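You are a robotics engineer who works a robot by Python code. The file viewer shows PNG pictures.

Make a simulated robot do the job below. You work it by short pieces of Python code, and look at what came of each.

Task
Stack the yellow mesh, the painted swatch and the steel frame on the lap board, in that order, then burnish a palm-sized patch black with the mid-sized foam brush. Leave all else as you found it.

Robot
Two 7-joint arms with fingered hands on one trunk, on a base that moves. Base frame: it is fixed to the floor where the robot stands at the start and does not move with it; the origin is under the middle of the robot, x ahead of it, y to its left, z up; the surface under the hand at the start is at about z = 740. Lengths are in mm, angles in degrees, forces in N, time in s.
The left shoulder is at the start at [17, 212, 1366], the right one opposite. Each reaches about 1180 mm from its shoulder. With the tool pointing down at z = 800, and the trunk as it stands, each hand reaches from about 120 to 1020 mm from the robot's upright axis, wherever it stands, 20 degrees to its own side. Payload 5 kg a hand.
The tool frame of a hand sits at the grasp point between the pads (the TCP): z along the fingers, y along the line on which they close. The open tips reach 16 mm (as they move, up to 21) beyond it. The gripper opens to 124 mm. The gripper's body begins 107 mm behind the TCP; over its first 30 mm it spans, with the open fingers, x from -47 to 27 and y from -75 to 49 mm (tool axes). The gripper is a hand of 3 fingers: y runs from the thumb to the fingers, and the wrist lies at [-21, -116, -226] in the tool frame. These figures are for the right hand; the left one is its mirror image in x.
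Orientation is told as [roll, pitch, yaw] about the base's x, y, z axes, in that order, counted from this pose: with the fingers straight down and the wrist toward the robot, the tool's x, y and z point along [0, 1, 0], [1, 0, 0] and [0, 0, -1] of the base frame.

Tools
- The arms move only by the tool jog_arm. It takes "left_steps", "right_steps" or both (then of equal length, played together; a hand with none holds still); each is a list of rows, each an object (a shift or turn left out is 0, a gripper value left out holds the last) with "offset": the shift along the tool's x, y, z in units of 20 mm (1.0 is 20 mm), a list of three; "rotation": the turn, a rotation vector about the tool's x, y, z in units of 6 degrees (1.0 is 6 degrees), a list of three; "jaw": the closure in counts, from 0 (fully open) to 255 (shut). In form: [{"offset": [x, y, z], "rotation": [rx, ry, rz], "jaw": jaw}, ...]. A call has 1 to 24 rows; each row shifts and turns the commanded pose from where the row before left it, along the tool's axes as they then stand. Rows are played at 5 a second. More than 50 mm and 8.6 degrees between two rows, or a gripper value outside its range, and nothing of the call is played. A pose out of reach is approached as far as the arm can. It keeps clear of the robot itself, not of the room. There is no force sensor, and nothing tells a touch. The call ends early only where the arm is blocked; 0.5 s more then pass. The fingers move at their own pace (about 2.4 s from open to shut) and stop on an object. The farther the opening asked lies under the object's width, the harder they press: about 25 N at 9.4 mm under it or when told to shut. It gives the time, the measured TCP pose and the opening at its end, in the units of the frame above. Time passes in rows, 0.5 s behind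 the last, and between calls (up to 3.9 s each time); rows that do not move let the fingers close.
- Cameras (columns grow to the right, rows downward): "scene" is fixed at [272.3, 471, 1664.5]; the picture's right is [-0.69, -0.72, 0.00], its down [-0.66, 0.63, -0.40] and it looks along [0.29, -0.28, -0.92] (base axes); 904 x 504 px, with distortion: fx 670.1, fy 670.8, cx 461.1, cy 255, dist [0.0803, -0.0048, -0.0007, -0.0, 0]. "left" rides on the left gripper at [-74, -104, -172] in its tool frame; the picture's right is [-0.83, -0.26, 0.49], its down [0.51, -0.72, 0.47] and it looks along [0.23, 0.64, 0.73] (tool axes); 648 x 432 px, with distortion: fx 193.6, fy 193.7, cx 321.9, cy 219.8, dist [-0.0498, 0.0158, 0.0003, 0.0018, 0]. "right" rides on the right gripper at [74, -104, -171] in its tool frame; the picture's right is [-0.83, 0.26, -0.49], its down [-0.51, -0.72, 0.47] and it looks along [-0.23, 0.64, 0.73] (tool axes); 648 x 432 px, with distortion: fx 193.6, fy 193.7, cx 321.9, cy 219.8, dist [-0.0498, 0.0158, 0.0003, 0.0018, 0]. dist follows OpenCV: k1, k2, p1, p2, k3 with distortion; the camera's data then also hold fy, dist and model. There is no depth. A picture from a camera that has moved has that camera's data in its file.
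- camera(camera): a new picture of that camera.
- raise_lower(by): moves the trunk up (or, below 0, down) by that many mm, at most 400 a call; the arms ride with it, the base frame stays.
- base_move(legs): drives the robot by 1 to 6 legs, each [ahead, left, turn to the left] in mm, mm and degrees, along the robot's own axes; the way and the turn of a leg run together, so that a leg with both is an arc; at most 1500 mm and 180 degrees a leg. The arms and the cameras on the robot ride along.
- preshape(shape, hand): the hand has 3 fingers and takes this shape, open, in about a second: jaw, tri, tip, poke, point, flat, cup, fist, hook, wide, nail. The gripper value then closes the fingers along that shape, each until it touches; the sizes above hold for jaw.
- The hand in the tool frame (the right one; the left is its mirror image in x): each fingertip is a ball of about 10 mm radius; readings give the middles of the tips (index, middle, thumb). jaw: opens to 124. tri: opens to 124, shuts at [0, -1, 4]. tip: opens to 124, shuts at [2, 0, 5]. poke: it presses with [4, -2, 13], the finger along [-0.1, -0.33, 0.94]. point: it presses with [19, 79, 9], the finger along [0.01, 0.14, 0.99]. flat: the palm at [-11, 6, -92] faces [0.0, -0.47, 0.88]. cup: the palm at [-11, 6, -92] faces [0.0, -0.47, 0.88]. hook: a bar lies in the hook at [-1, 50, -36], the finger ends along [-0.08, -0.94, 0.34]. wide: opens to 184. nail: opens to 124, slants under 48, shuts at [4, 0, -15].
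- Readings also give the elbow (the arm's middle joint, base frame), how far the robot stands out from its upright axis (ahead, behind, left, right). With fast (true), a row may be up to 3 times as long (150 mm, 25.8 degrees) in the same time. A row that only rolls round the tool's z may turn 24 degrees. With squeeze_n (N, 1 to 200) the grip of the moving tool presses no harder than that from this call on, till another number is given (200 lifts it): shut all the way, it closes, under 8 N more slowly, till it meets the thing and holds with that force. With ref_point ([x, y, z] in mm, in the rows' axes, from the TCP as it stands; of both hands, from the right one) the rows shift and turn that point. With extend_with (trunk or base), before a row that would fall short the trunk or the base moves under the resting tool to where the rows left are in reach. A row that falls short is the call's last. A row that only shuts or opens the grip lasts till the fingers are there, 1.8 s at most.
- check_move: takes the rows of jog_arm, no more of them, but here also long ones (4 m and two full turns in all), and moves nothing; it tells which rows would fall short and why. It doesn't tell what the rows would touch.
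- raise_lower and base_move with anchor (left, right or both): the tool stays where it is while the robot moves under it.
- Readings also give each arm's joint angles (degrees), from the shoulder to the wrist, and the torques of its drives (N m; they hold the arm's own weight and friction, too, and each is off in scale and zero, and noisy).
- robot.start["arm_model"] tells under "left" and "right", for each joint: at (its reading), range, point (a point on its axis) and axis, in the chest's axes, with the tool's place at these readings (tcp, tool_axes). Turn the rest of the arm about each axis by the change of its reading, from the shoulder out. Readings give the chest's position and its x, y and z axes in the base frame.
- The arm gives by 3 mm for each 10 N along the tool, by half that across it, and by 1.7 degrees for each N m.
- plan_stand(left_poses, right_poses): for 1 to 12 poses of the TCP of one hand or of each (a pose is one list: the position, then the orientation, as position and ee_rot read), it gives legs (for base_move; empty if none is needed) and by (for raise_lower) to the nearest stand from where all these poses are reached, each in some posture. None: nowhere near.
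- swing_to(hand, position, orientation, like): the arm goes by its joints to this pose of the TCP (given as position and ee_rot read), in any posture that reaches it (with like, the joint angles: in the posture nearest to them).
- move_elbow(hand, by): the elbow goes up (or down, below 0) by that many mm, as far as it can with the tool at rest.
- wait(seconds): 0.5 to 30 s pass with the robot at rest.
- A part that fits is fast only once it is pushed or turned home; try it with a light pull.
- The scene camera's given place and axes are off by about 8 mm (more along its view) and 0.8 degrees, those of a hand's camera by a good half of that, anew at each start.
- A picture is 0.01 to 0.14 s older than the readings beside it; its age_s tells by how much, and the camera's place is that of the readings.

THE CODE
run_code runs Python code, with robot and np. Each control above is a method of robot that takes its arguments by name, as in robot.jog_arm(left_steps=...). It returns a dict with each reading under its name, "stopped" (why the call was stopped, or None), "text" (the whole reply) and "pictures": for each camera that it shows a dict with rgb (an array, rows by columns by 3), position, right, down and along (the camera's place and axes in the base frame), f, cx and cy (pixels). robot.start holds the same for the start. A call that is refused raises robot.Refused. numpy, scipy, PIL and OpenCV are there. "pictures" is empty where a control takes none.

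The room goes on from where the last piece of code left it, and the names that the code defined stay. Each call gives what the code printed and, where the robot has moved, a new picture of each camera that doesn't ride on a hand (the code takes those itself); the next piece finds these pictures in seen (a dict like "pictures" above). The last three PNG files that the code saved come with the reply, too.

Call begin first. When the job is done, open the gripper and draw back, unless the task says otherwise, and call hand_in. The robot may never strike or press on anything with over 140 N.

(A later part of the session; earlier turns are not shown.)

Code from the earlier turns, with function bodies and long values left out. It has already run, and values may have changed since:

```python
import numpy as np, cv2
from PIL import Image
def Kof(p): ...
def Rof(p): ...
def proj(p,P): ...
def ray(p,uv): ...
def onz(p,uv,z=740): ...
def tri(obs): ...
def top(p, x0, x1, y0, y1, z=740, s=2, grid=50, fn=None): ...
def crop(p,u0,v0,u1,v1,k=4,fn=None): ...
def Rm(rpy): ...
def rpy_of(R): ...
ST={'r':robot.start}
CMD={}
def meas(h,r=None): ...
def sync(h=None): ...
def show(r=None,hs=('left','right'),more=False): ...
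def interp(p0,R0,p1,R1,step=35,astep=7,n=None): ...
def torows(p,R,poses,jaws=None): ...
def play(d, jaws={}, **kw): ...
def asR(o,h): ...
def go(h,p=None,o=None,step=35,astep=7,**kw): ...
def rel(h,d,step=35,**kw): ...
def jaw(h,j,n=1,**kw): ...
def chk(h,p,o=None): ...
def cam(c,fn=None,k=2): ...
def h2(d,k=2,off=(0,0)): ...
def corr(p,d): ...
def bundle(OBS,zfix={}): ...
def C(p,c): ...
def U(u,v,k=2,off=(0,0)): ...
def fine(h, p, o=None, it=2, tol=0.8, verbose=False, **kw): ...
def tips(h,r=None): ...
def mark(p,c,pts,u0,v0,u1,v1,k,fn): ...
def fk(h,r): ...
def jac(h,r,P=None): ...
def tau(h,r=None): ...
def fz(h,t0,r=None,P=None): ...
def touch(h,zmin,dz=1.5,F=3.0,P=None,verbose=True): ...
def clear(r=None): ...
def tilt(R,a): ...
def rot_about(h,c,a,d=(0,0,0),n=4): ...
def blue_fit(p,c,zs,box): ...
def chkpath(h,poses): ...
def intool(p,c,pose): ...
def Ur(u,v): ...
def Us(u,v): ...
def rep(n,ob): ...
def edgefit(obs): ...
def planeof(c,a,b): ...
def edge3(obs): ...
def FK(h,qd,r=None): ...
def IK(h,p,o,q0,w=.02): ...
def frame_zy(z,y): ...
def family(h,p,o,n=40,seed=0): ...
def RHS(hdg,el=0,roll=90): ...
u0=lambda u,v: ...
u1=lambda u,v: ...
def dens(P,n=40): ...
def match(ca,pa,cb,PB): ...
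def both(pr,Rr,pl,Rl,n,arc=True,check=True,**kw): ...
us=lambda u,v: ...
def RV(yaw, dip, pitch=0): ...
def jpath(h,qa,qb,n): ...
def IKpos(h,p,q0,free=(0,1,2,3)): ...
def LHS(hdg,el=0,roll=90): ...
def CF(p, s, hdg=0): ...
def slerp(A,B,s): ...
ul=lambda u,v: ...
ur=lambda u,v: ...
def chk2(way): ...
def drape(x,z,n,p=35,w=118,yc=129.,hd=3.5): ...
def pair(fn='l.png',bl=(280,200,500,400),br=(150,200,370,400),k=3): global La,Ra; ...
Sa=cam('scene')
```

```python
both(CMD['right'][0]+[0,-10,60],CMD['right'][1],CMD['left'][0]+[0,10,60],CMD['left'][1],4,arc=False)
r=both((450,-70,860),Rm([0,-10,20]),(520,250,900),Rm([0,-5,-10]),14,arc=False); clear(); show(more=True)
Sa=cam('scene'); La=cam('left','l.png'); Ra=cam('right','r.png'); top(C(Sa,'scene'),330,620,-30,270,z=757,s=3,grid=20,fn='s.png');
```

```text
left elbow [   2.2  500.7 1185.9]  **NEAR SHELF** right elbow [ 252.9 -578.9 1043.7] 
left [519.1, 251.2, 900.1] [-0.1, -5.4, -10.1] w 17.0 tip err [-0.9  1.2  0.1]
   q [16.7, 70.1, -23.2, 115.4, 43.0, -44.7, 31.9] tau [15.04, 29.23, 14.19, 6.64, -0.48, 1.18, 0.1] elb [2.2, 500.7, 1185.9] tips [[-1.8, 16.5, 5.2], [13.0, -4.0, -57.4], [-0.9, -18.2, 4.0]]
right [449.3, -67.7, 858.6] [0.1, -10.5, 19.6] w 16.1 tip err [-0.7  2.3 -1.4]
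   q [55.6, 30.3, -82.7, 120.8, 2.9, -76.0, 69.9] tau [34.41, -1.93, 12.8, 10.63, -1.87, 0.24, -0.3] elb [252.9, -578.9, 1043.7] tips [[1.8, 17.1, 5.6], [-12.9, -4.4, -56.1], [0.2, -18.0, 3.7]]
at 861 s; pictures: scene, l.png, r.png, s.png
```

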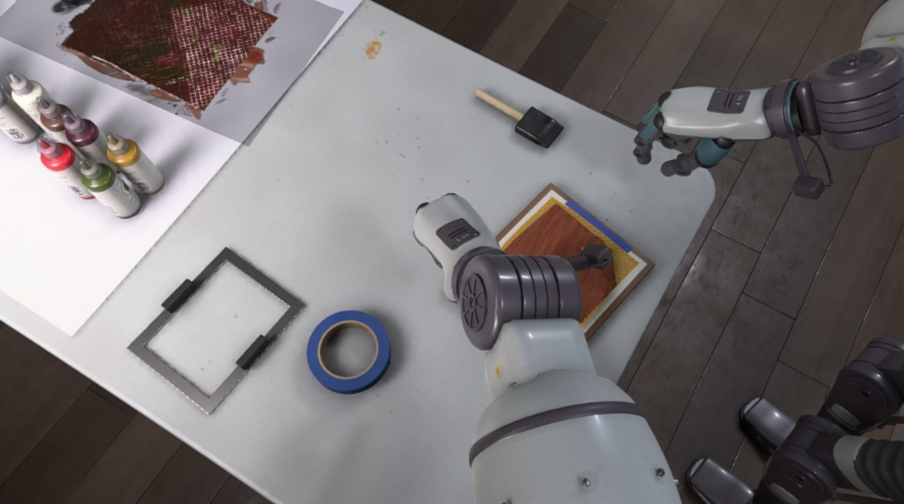

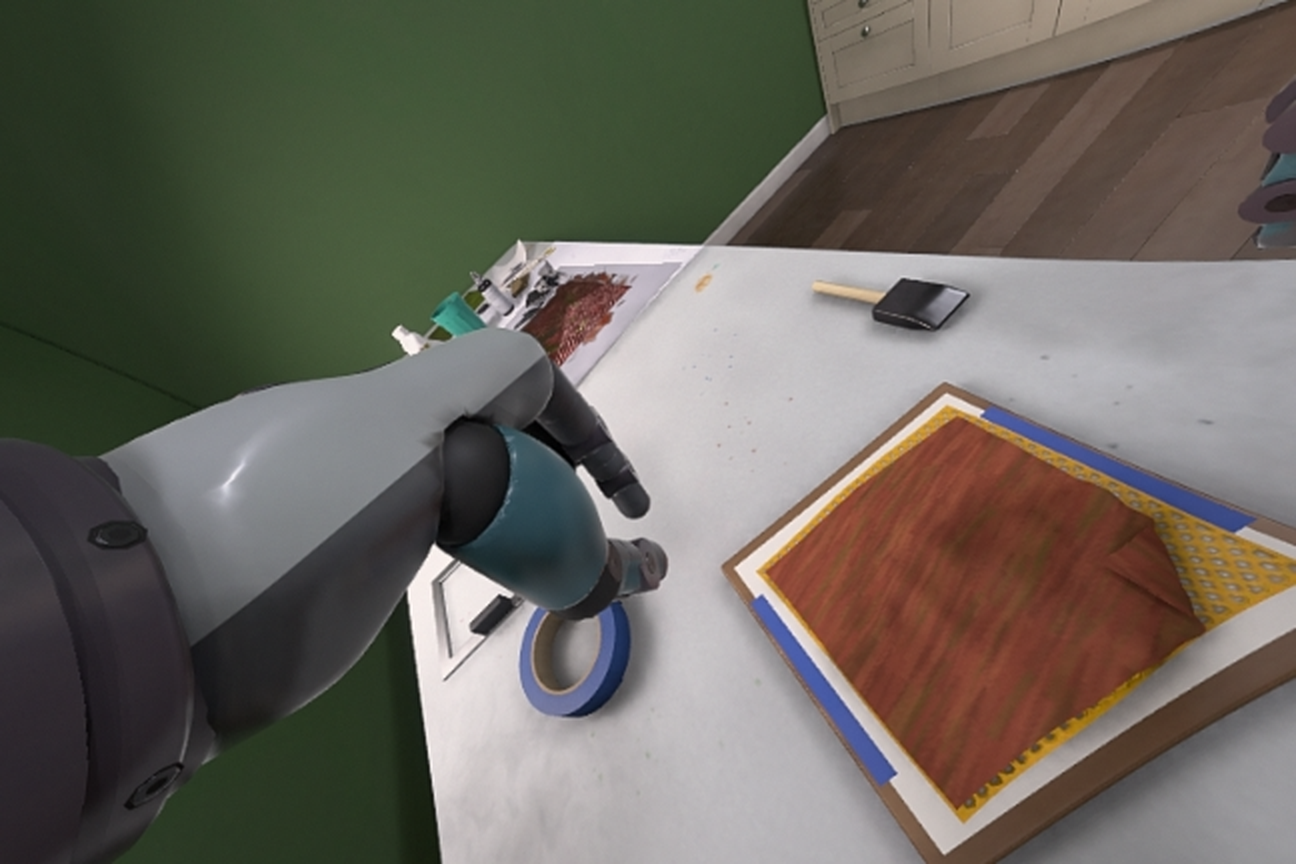

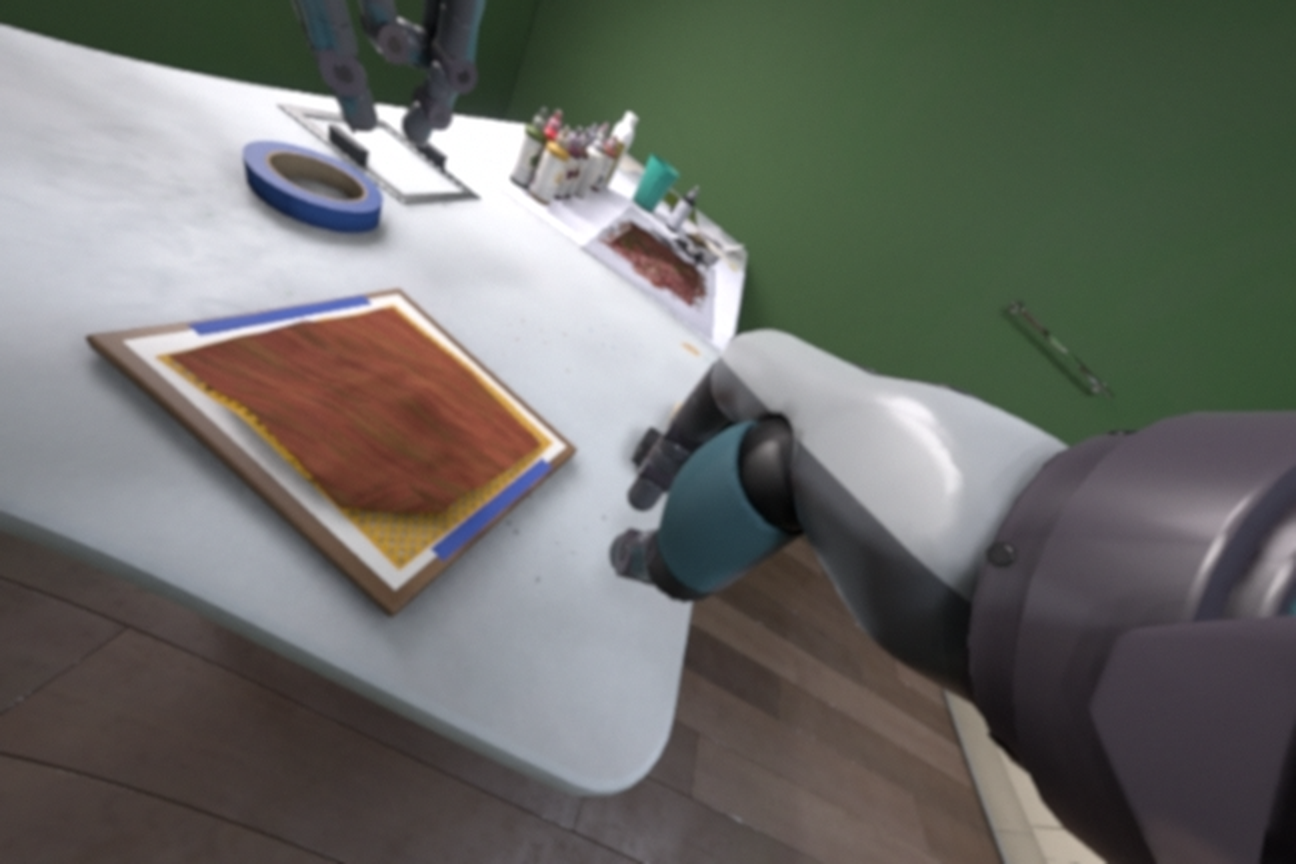

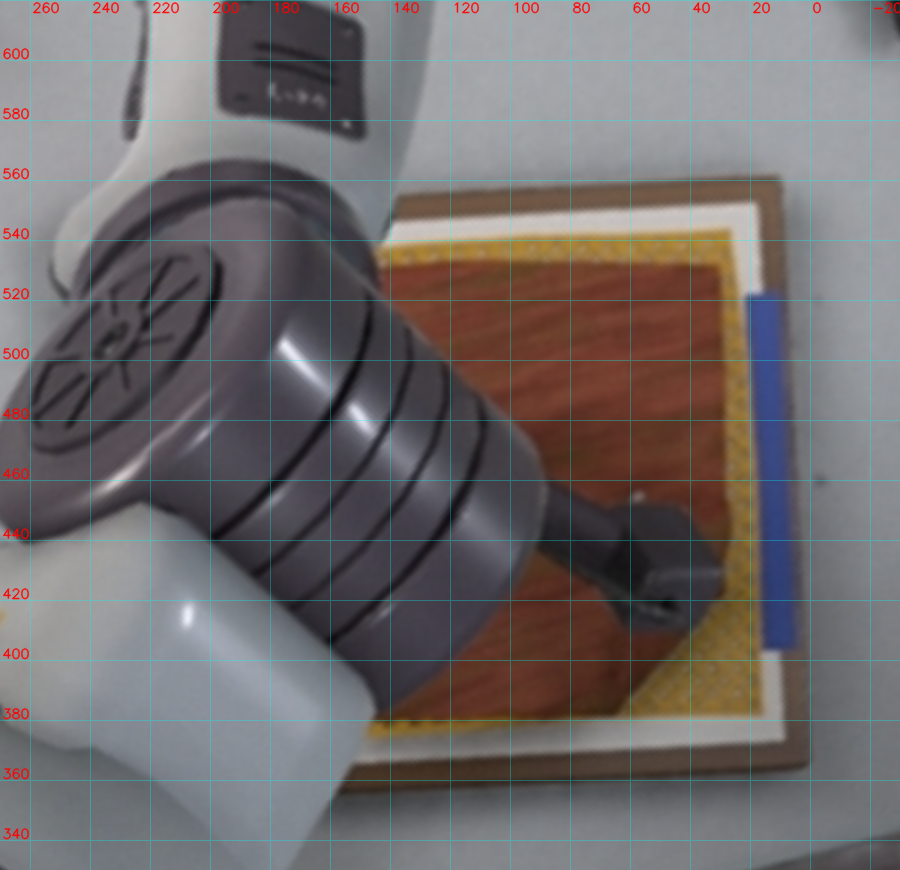

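```python
La0=La; Ra0=Ra
ST['r']=robot.move_elbow(hand='left',by=-230); sync('left'); clear()
t=chkpath('left',[((570,130,830),[0,-25,-20])]); print(t[:40])
if t.startswith('every'):
    go('left',(570,130,830),[0,-25,-20],step=20); clear()
    La=cam('left','r.png'); cl=C(La,'left'); print(cl['position'])
    u=proj(cl,[410,55,760])[0].astype(int); print(u)
    crop(La,u[0]-70,u[1]-70,u[0]+70,u[1]+70,7,'l.png'); crop(La0,520,220,648,340,7,'s.png')
```

```text
left elbow [-22.6 311.4 951.6]  right elbow [ 253.  -578.1 1047.8] 
every row is in reach
left fingertips at
left elbow [-46.  237.9 913.9]  right elbow [ 253.  -578.1 1047.8] 
[395.19 110.75 945.86]
[634 430]
at 865 s; pictures: scene, r.png, l.png, s.png
```

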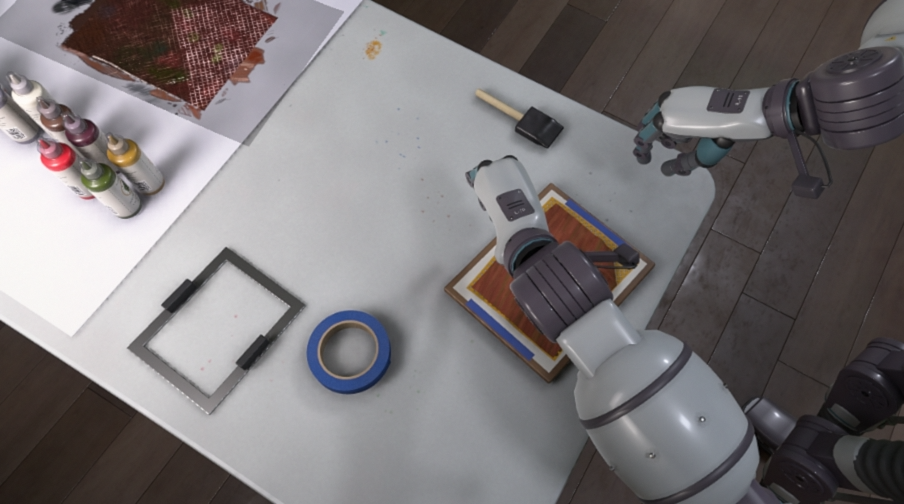

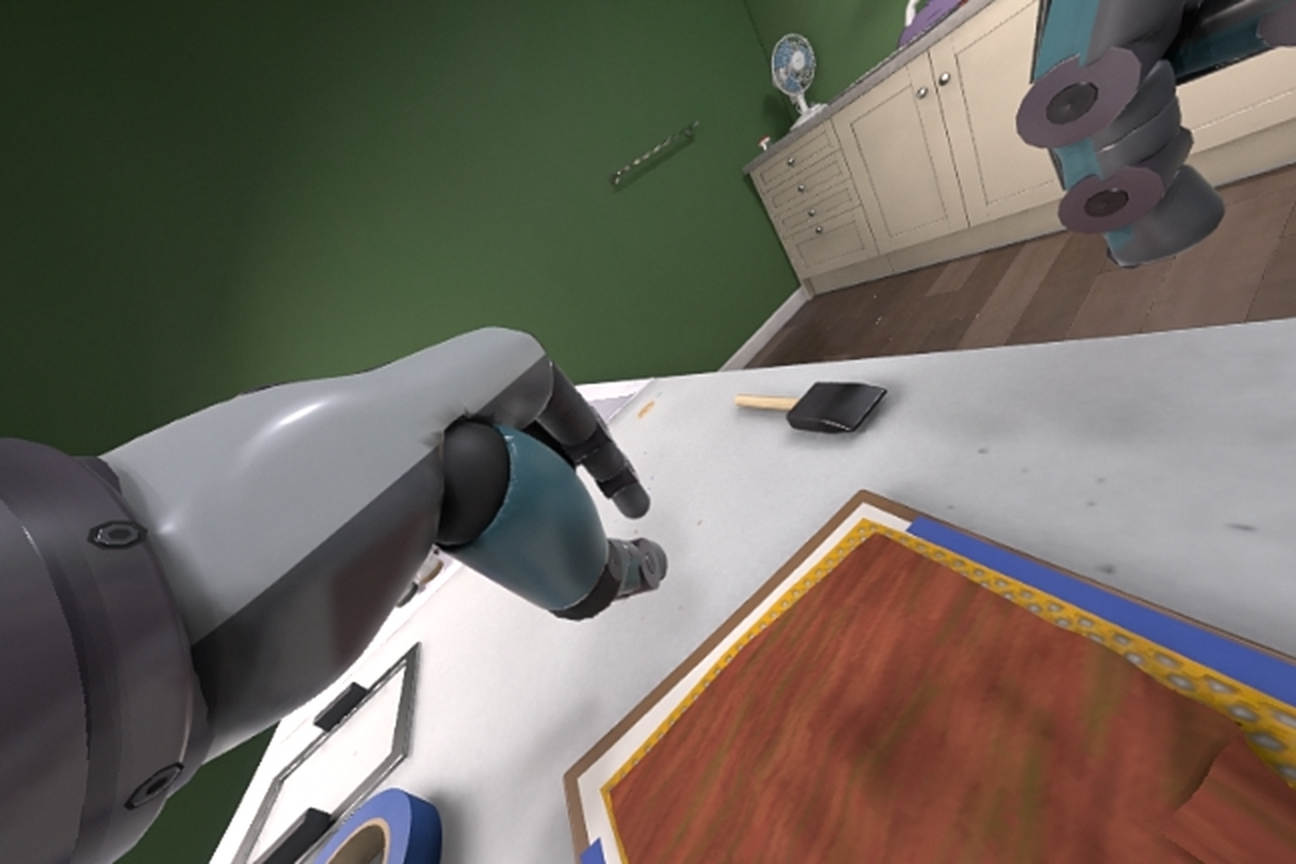

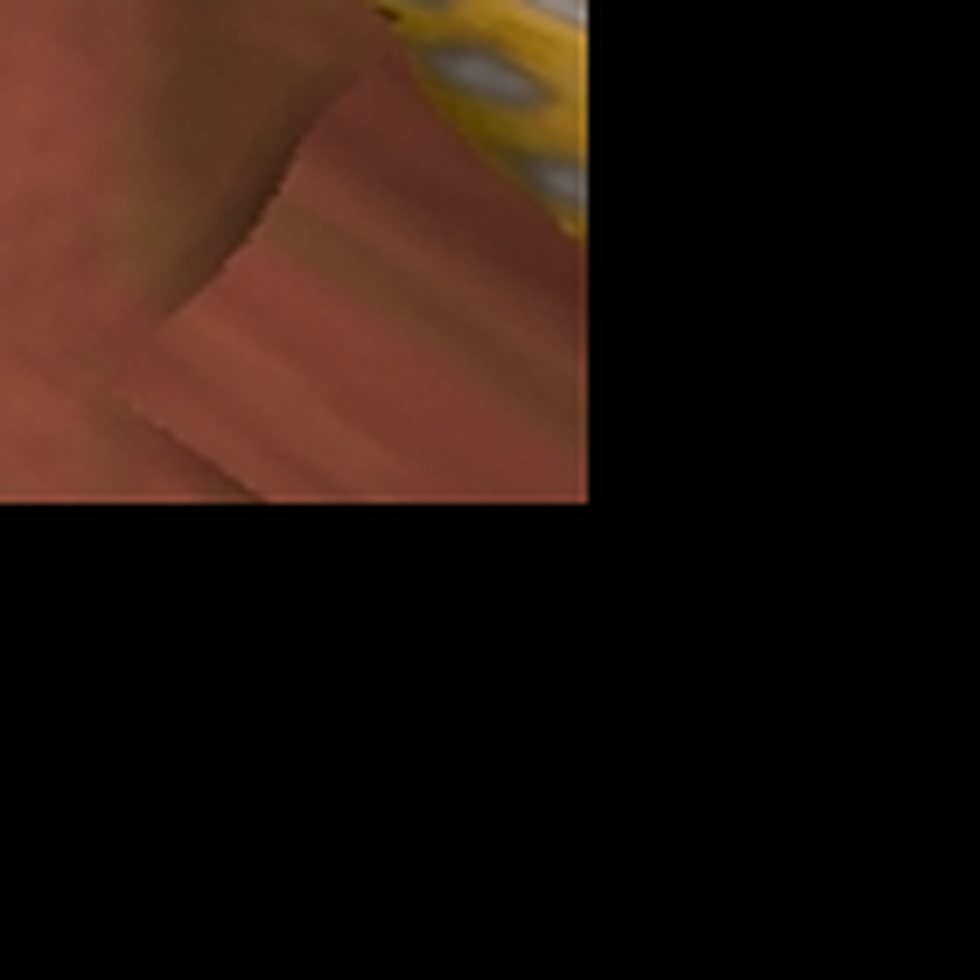

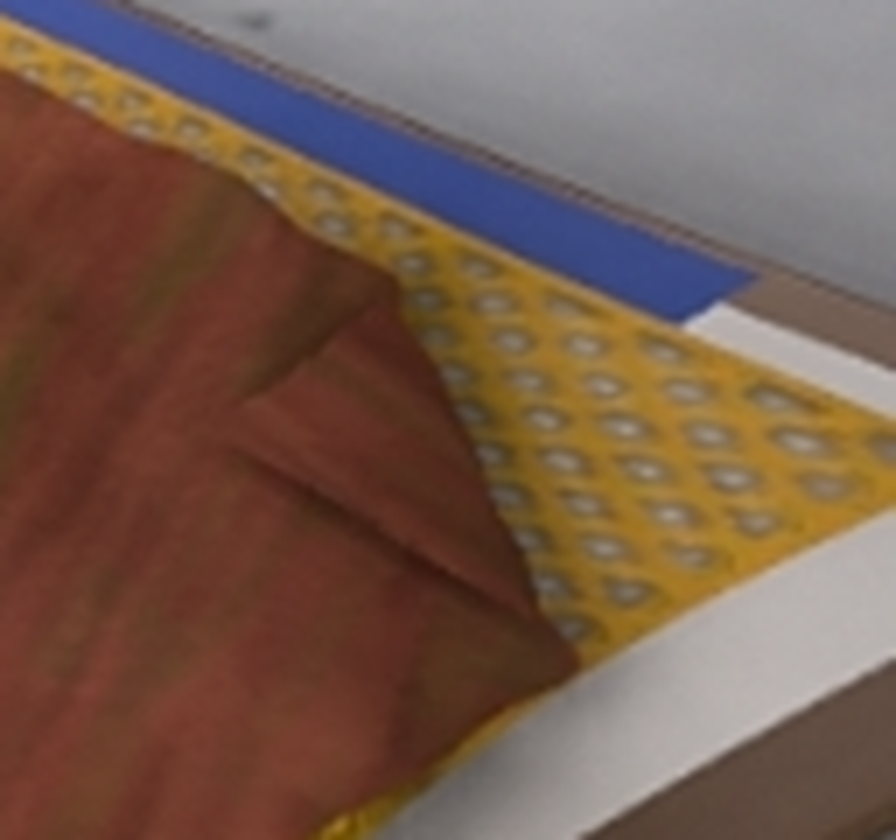

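```python
c0=C(La0,'left'); uq=lambda u,v:U(u,v,7,(520,220))
tipF,e=tri([(c0,uq(205,432)),(cl,U(95,378,7,(564,360)))]); print('tip',tipF,e, onz(c0,uq(205,432),759))
print('foldA',tri([(c0,uq(398,280)),(cl,U(400,30,7,(564,360)))]),'foldB',onz(c0,uq(582,662),762))
go('left',(540,200,860),[0,-20,-15],step=20)
for h in ('left','right'):
    ST['r']=robot.preshape(shape='poke',hand=h)
show(more=True)
def ballpose(h,P,R,i=0):
    return np.array(P,float)+[0,0,10]-R@np.array(ST['r'][h+'_fingertips'][i])
RLp=CF(10,-22); RRp=CF(10,20)
print(chkpath('left',[(ballpose('left',(445,100,790),RLp),RLp),(ballpose('left',(445,100,757),RLp),RLp)])[:200])
```

```text
tip [418.89  65.61 761.02] [array([-0.5, -0.5]), array([1.7, 1.7])] [[418.54  64.92 759.  ]]
foldA (array([421.39,  27.54, 757.21]), [array([0.2, 0.3]), array([-0.9, -0.8])]) foldB [[381.26  65.44 762.  ]]
left [539.1, 201.2, 861.1] [0.0, -19.6, -14.8] w 0.2 poke err [-0.9  1.2  1.1]
   q [4.9, 25.9, 9.5, 113.6, 41.1, -52.7, -14.8] tau [11.05, 17.48, 6.46, 13.58, 0.4, 1.51, 0.15] elb [-61.5, 269.8, 930.3] tips [[-3.6, 11.8, 7.0], [13.0, -4.1, -56.5], [-50.8, 45.0, -37.0]]
right [450.4, -67.8, 859.1] [-0.1, -10.2, 19.7] w 0.0 poke err [ 0.4  2.2 -0.9]
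   q [55.7, 30.2, -82.7, 120.7, 3.2, -76.2, 69.7] tau [35.14, -1.61, 11.88, 10.97, -1.67, 0.41, -0.3] elb [252.4, -579.4, 1048.5] tips [[2.9, 8.8, 6.4], [-12.8, -4.2, -51.4], [14.6, -0.1, -44.3]]
every row is in reach
left fingertips at the last pose, as now bent (base frame): [[445.0, 99.0, 769.0], [420.0, 137.0, 818.0], [468.0, 71.0, 833.0]]
at 870 s; pictures: scene
```

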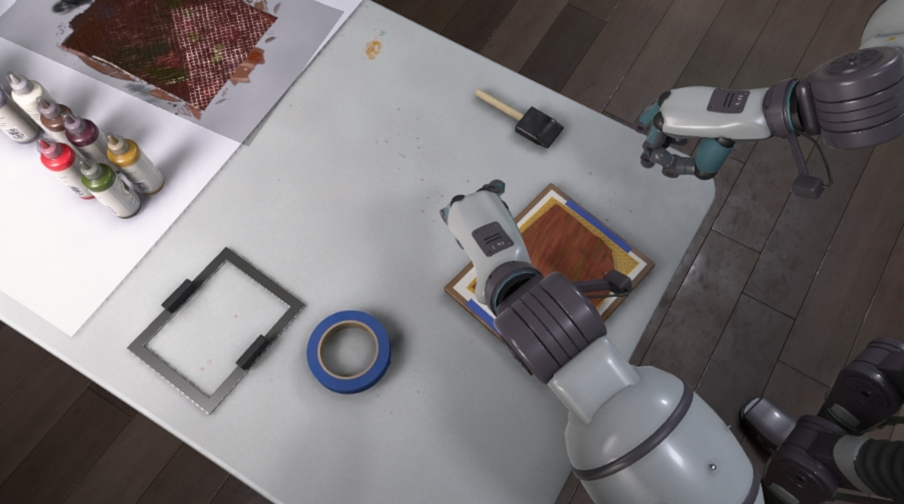

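```python
ST['r']=robot.wait(seconds=1); show(more=True); La=cam('left','l.png')
```

```text
left [539.1, 201.3, 861.0] [0.0, -19.6, -14.8] w 0.2 poke err [-0.9  1.3  1. ]
   q [4.9, 25.9, 9.5, 113.6, 41.1, -52.7, -14.8] tau [11.21, 16.83, 6.63, 13.37, 0.5, 1.48, 0.18] elb [-61.6, 268.2, 928.5] tips [[-3.5, 12.5, 7.4], [13.0, -4.1, -56.5], [-50.8, 45.0, -37.0]]
right [450.5, -67.6, 859.0] [-0.1, -10.2, 19.6] w 0.0 poke err [ 0.5  2.4 -1. ]
   q [55.7, 30.2, -82.7, 120.7, 3.2, -76.2, 69.7] tau [35.16, -2.3, 11.47, 9.75, -1.76, 0.28, -0.32] elb [252.4, -573.9, 1047.1] tips [[5.0, 2.0, 3.4], [-13.0, -5.4, -55.9], [8.5, -3.6, -50.0]]
at 871 s; pictures: scene, l.png
```

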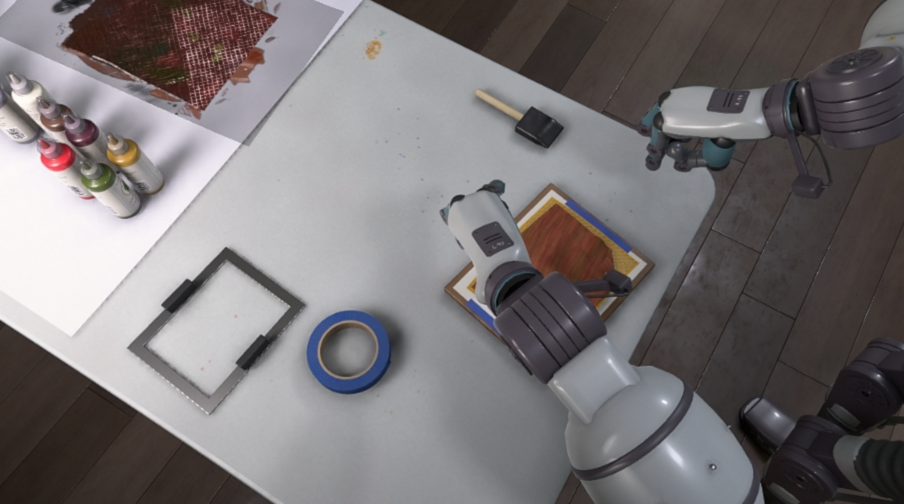

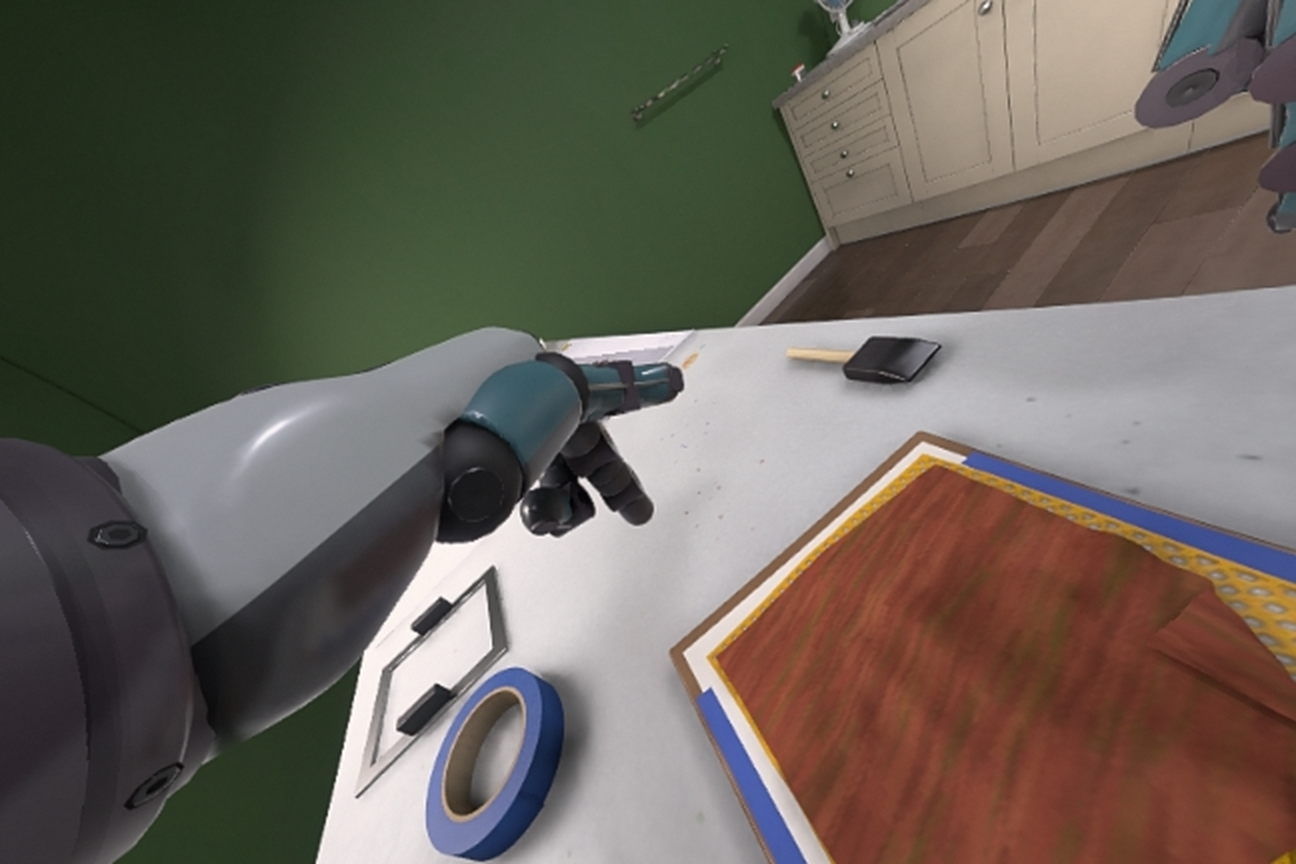

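```python
ST['r']=robot.preshape(shape='jaw',hand='left'); ST['r']=robot.wait(seconds=1); print(ST['r']['left_fingertips'])
jaw('left',225,2); show(more=True)
```

```text
[[-8.3, 70.3, 4.1], [15.0, 71.3, 5.5], [-57.9, 49.3, -44.2]]
left [539.1, 201.3, 861.0] [0.0, -19.6, -14.8] w 13.3 jaw err [-0.9  1.3  1. ]
   q [4.9, 25.9, 9.5, 113.6, 41.1, -52.7, -14.8] tau [11.63, 16.97, 6.41, 13.38, 0.43, 1.56, 0.09] elb [-64.7, 270.3, 927.0] tips [[0.6, 43.5, 3.9], [16.9, 16.6, 4.5], [-27.7, 56.7, -41.6]]
right [450.5, -67.6, 859.0] [-0.1, -10.2, 19.6] w 0.0 poke err [ 0.5  2.4 -1. ]
   q [55.7, 30.2, -82.7, 120.7, 3.2, -76.2, 69.7] tau [34.95, -1.27, 11.28, 10.7, -1.77, 0.3, -0.28] elb [252.4, -573.9, 1047.1] tips [[5.0, 2.0, 3.4], [-13.0, -5.4, -55.9], [8.5, -3.6, -50.0]]
at 875 s; pictures: scene
```

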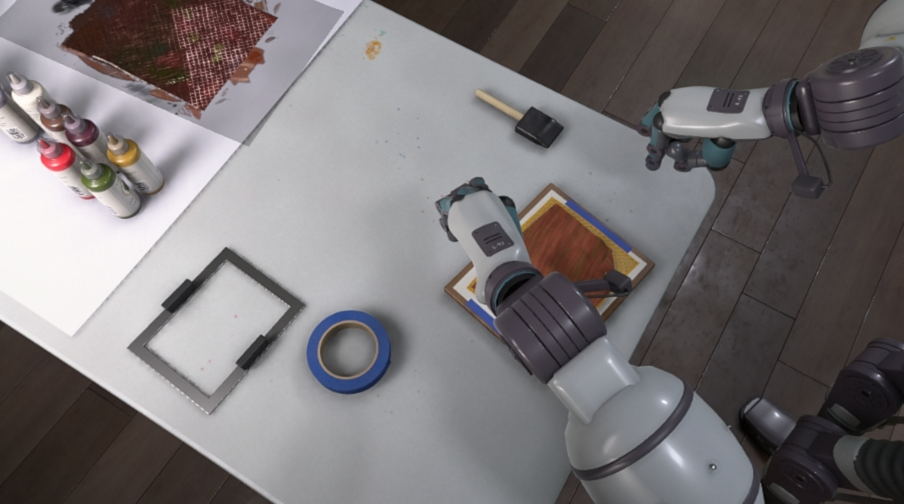

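```python
jaw('left',0,2); print(ST['r']['left_fingertips'])
go('left',(560,200,900),[0,-20,-15],step=20)
r=robot.preshape(shape='flat',hand='left'); print(r['text'][:1200]); ST['r']=robot.wait(seconds=1.5); print('flat',ST['r']['left_fingertips']); La=cam('left','l.png')
ST['r']=robot.preshape(shape='jaw',hand='left'); ST['r']=robot.wait(seconds=1.5); print('jaw',ST['r']['left_fingertips']); La=cam('left','r.png')
```

```text
[[1.0, 75.9, 1.5], [17.6, 73.5, 5.0], [-24.6, 56.0, -45.9]]
clock: 883.3
left_position: [560.9, 199.4, 901.1]
left_ee_rot: [0.0, -19.5, -14.7]
left_width: 0.1
left_shape: flat
left_fingertips: [[-15.0, 112.0, -21.9], [14.5, 128.4, -20.9], [-57.2, 64.1, -53.7]]
left_joint angles: [9.2, 26.6, 9.3, 114.4, 40.4, -57.4, -12.3]
left_joint torques: [14.43, 17.02, 6.66, 12.75, 0.41, 1.57, 0.16]
left_elbow: [-32.4, 276.0, 932.1]
right_position: [450.6, -67.5, 858.9]
right_ee_rot: [-0.1, -10.4, 19.7]
right_width: 0.0
right_shape: poke
right_fingertips: [[5.0, 2.0, 3.4], [-13.0, -5.4, -55.9], [8.5, -3.6, -50.0]]
right_joint angles: [55.6, 30.2, -82.7, 120.6, 3.2, -76.1, 69.7]
right_joint torques: [34.17, -0.64, 11.91, 9.84, -1.77, 0.33, -0.29]
right_elbow: [252.1, -578.2, 1047.6]
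trunk travel left (down, up): [-540.0, 23.0]
robot x, y, heading: [-68.7, -156.1, -0.4]
stands out: [759.0, 260.0, 524.0, 498.0]
chest position: [-66.9, -155.0, 1363.0]
chest axes: [[0.9777, -0.003, -0.2099], [0.0031, 1.0, 0.0], [0.2099, -0.0007, 0.9777]]
flat [[-15.8, 114.7, -25.1], [14.7, 130.5, -24.3], [-51.2, 69.1, -57.4]]
jaw [[-7.8, 68.2, 5.1], [15.4, 72.2, 4.1], [-0.9, -71.6, 2.6]]
at 888 s; pictures: scene, l.png, r.png
```

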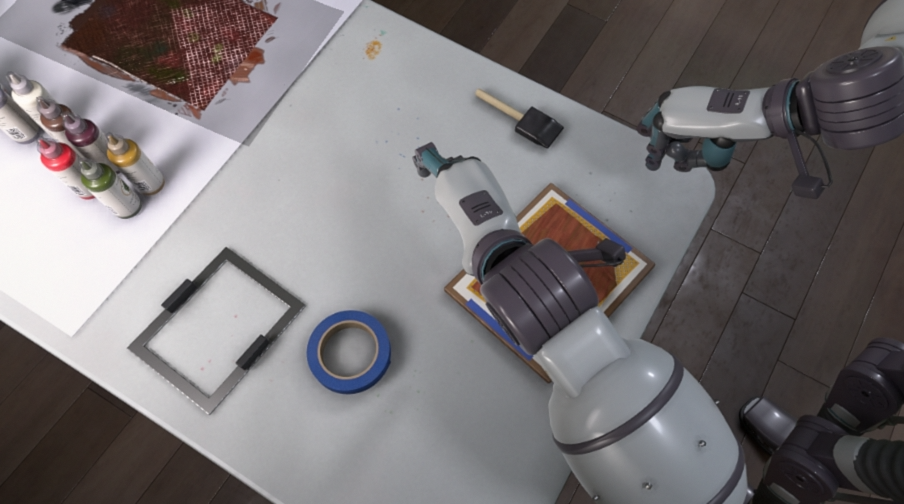

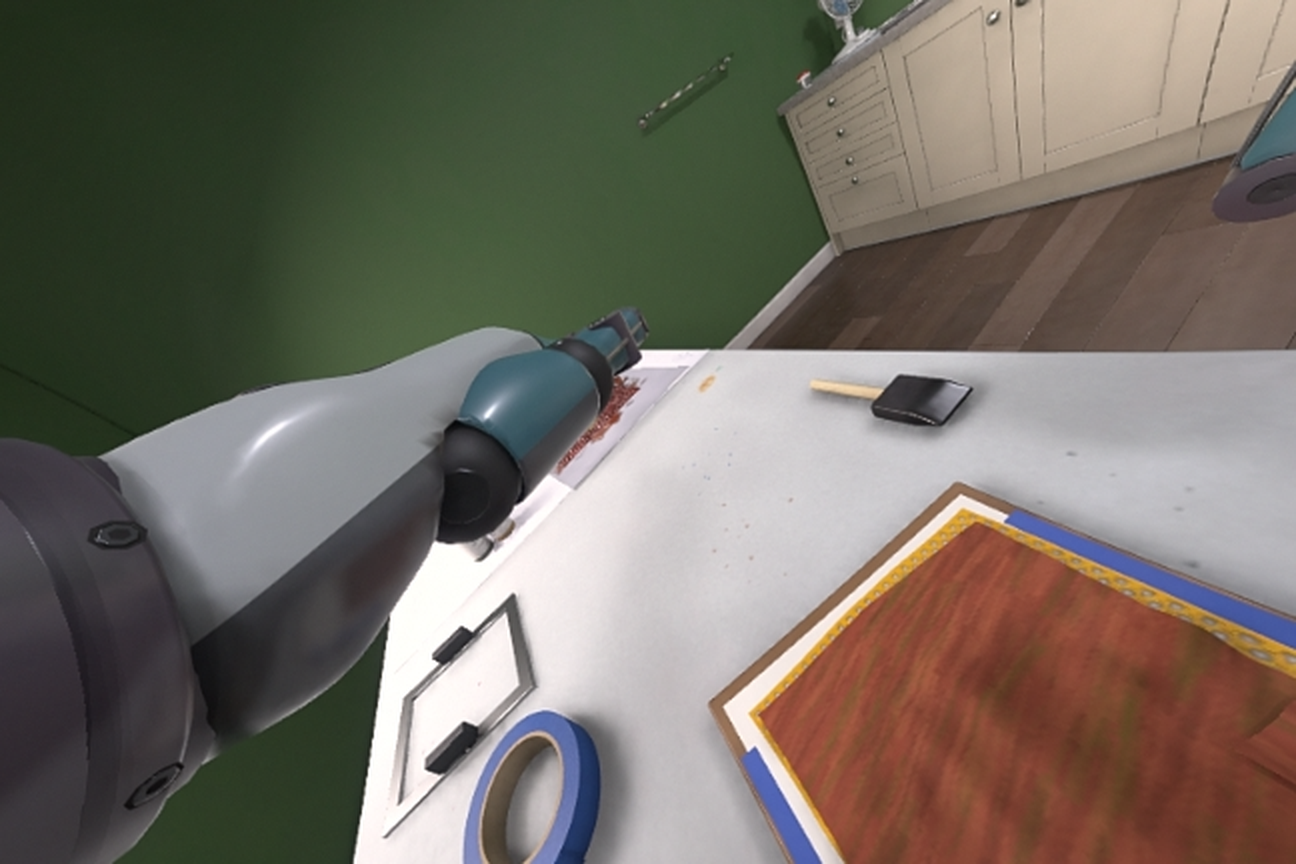

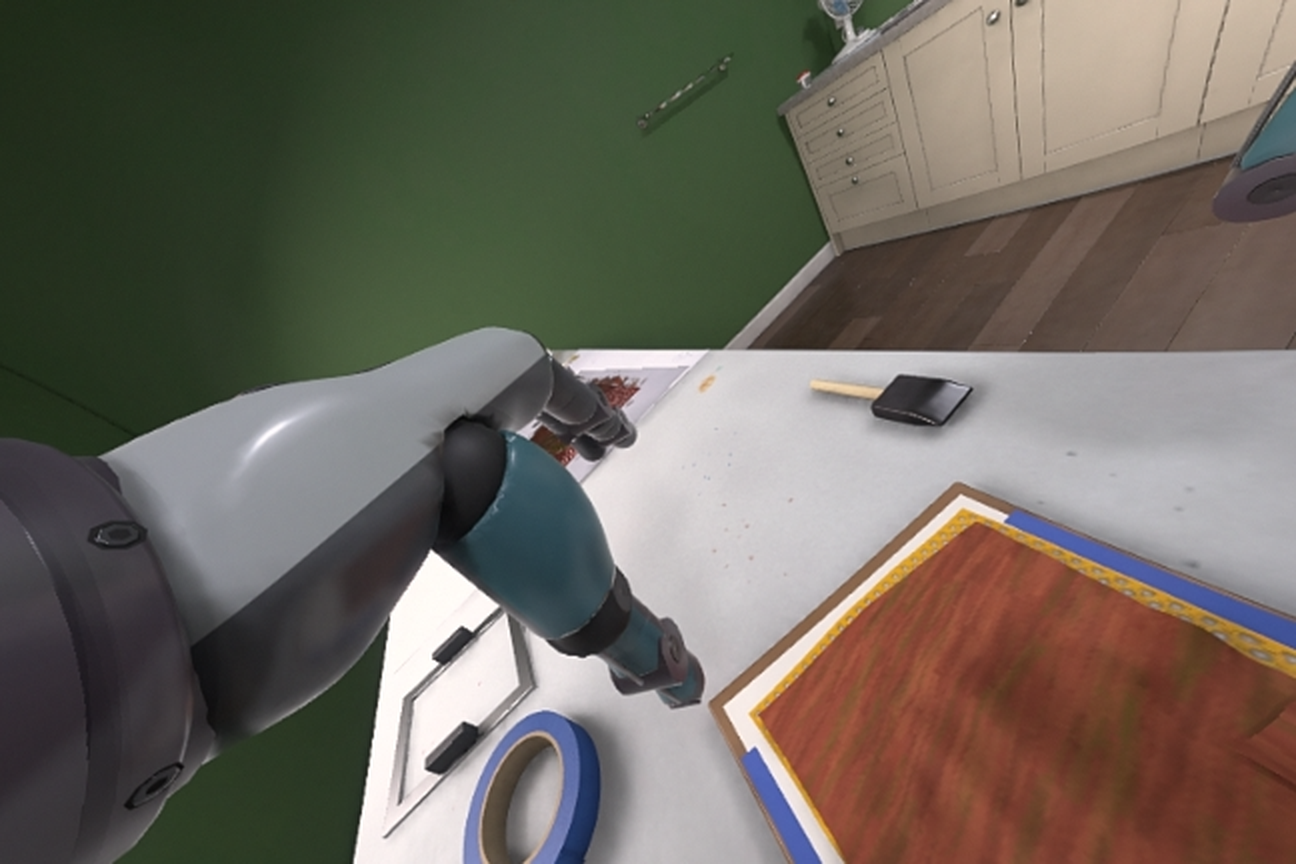

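```python
jaw('left',225,2)
RLp=CF(8,-20); RRp=CF(5,20)
pl=ballpose('left',(465,115,772),RLp,1); pr=ballpose('right',(414,61,778),RRp,0)
t=chk2([(pr+[0,-20,40],RRp,pl+[0,10,40],RLp),(pr,RRp,pl,RLp)]); print(t[:400])
if t.startswith('every'):
    both(pr+[0,-20,40],RRp,pl+[0,10,40],RLp,8,arc=False); clear()
    fine('left',pl,RLp,step=15); fine('right',pr,RRp,step=15)
    print(tips('left'),tips('right')); clear()
    touch('left',pl[2]-18,dz=1.5,F=3)
    print(tips('left')); La=cam('left','l.png')
```

```text
every row is in reach
left fingertips at the last pose, as now bent (base frame): [[465.0, 91.0, 792.0], [466.0, 114.0, 784.0], [430.0, 99.0, 785.0]]
right fingertips at the last pose, as now bent (base frame): [[415.0, 62.0, 788.0], [403.0, 25.0, 837.0], [404.0, 47.0, 839.0]]
left elbow [-118.9  187.3  902.5]  right elbow [ 203.8 -494.1  968.5] 
[[463.98  93.35 791.31]
 [464.59 115.08 783.2 ]
 [430.4  100.89 783.28]] [[413.11  60.37 787.43]
 [401.33  22.9  835.93]
 [402.91  45.11 838.01]]
left elbow [-131.  180.  901.]  right elbow [ 195.2 -479.1  958.7] 
 z 784.5 [448.2, 102.3, 784.8] F 0.1
 z 783.0 [448.1, 102.4, 783.2] F 0.2
 z 781.5 [448.2, 101.8, 782.6] F -0.2
 z 780.0 [449.4, 102.3, 780.3] F 0.2
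 z 778.5 [449.0, 102.4, 778.2] F -0.1
 z 777.0 [447.9, 102.6, 776.5] F 0.2
 z 775.5 [447.4, 102.9, 774.9] F 0.4
 z 774.0 [448.3, 103.7, 775.6] F 1.8
 z 772.5 [448.9, 102.2, 774.2] F 3.2
[[465.88  93.15 775.32]
 [466.5  114.9  767.25]
 [431.33 101.95 768.48]]
at 904 s; pictures: scene, l.png
```

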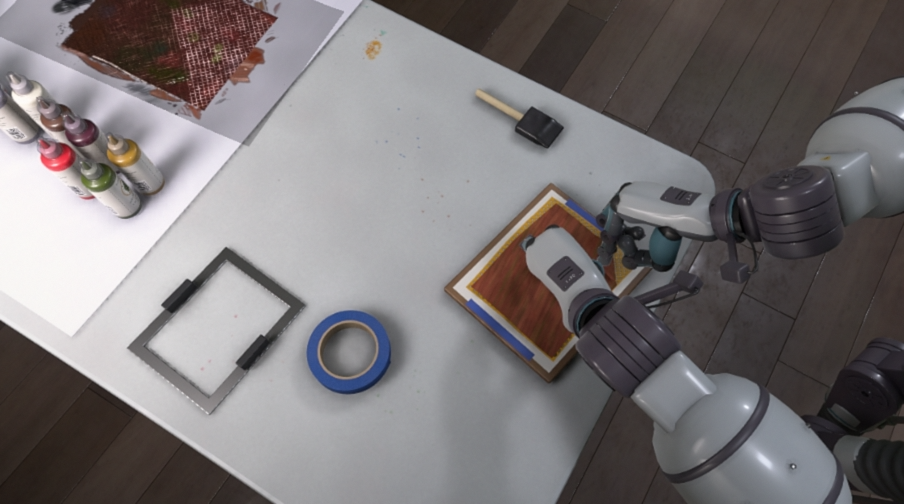

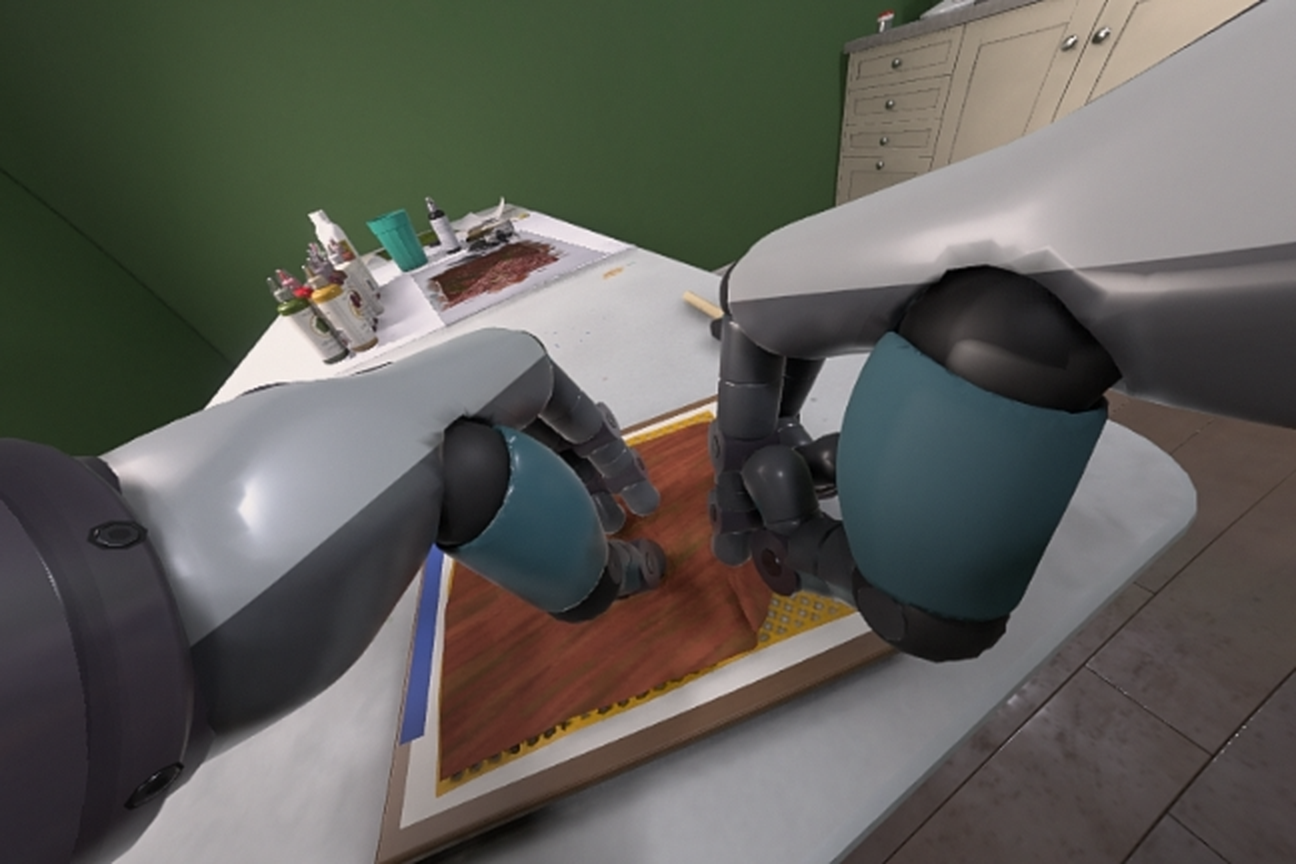

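```python
rel('right',[2,1,-10],step=5)
touch('right',CMD['right'][0][2]-13,dz=1.0,F=1.6); print(tips('right')[0])
ims=[]
d=np.array([-.68,-.73,0])
for k in range(3):
    rel('right',d*13,step=4); ims.append(np.array(crop(cam('left'),330,240,470,350,3))); print(tips('right')[0])
Image.fromarray(np.hstack(ims)).save('l.png')
```

```text
z 776.3 [413.5, 55.5, 775.1] F 0.0
 z 775.3 [413.7, 56.3, 775.0] F -0.6
 z 774.3 [414.5, 55.9, 772.4] F 0.0
 z 773.3 [414.3, 55.7, 771.3] F -0.3
 z 772.3 [413.2, 55.0, 770.8] F 0.3
 z 771.3 [413.2, 55.8, 770.1] F -0.1
 z 770.3 [414.9, 55.9, 769.3] F 0.2
 z 769.3 [414.8, 55.9, 769.4] F 0.6
 z 768.3 [414.6, 55.9, 768.8] F 0.8
 z 767.3 [414.0, 54.8, 768.7] F 3.2
[414.96  61.22 767.  ]
[408.5   51.45 766.6 ]
[396.38  43.55 766.05]
[377.82  32.22 767.74]
at 916 s; pictures: scene, l.png
```

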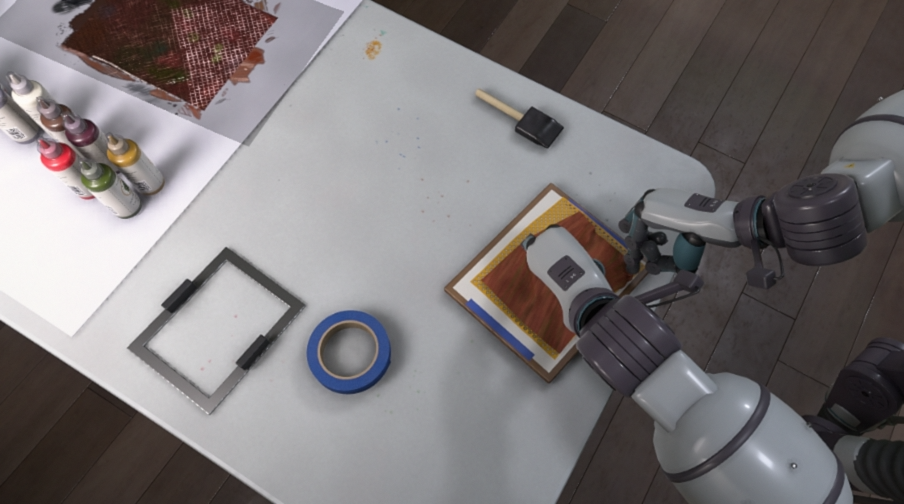

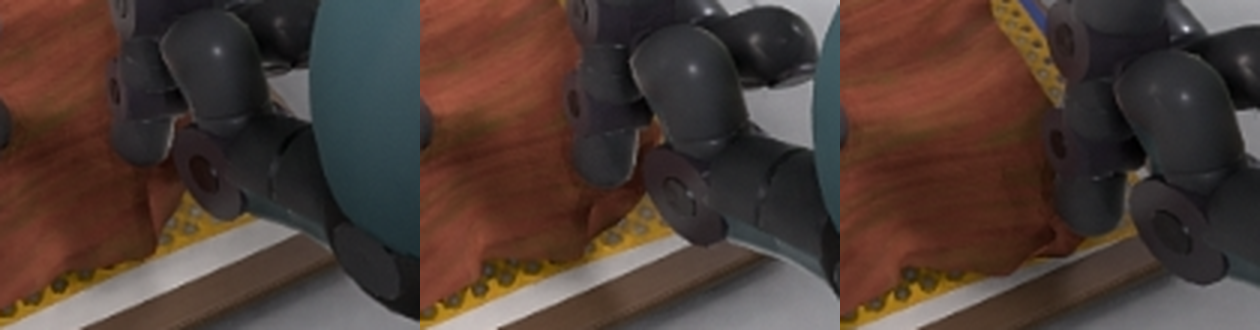

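```python
show(more=True)
both(CMD['right'][0]+[0,0,25],CMD['right'][1],CMD['left'][0]+[0,0,25],CMD['left'][1],5,arc=False)
both((440,-90,860),Rm([0,-10,20]),(530,215,870),Rm([0,-15,-10]),10,arc=False); clear()
Sa=cam('scene'); La=cam('left','l.png'); Ra=cam('right','r.png'); top(C(La,'left'),330,590,-30,270,z=757,s=3,grid=20,fn='s.png');
```

```text
left [448.0, 100.8, 773.9] [-20.2, -8.0, -0.2] w 14.1 jaw err [ 0.5 -1.4  1.4]
   q [-3.1, 13.6, 9.3, 116.1, 36.7, -57.7, -0.6] tau [4.81, 11.04, 3.25, 12.74, -0.17, 1.12, -0.1] elb [-132.7, 173.9, 902.0] tips [[-8.0, 17.0, 4.3], [14.4, 17.8, 4.7], [1.2, -18.1, 3.3]]
right [385.9, 26.7, 766.1] [20.3, -5.2, 0.0] w 0.0 poke err [-1.5 -1.  -1.2]
   q [40.1, 20.9, -80.3, 111.0, -9.8, -71.8, 93.1] tau [27.01, -7.53, 7.48, 12.47, -1.3, 0.0, -0.22] elb [174.1, -506.0, 954.6] tips [[6.0, -7.9, -0.3], [-13.0, -5.4, -55.9], [9.3, -4.4, -49.3]]
left elbow [-57.4 268.5 925. ]  right elbow [ 238.3 -602.5 1054.2]
at 920 s; pictures: scene, l.png, r.png, s.png
```

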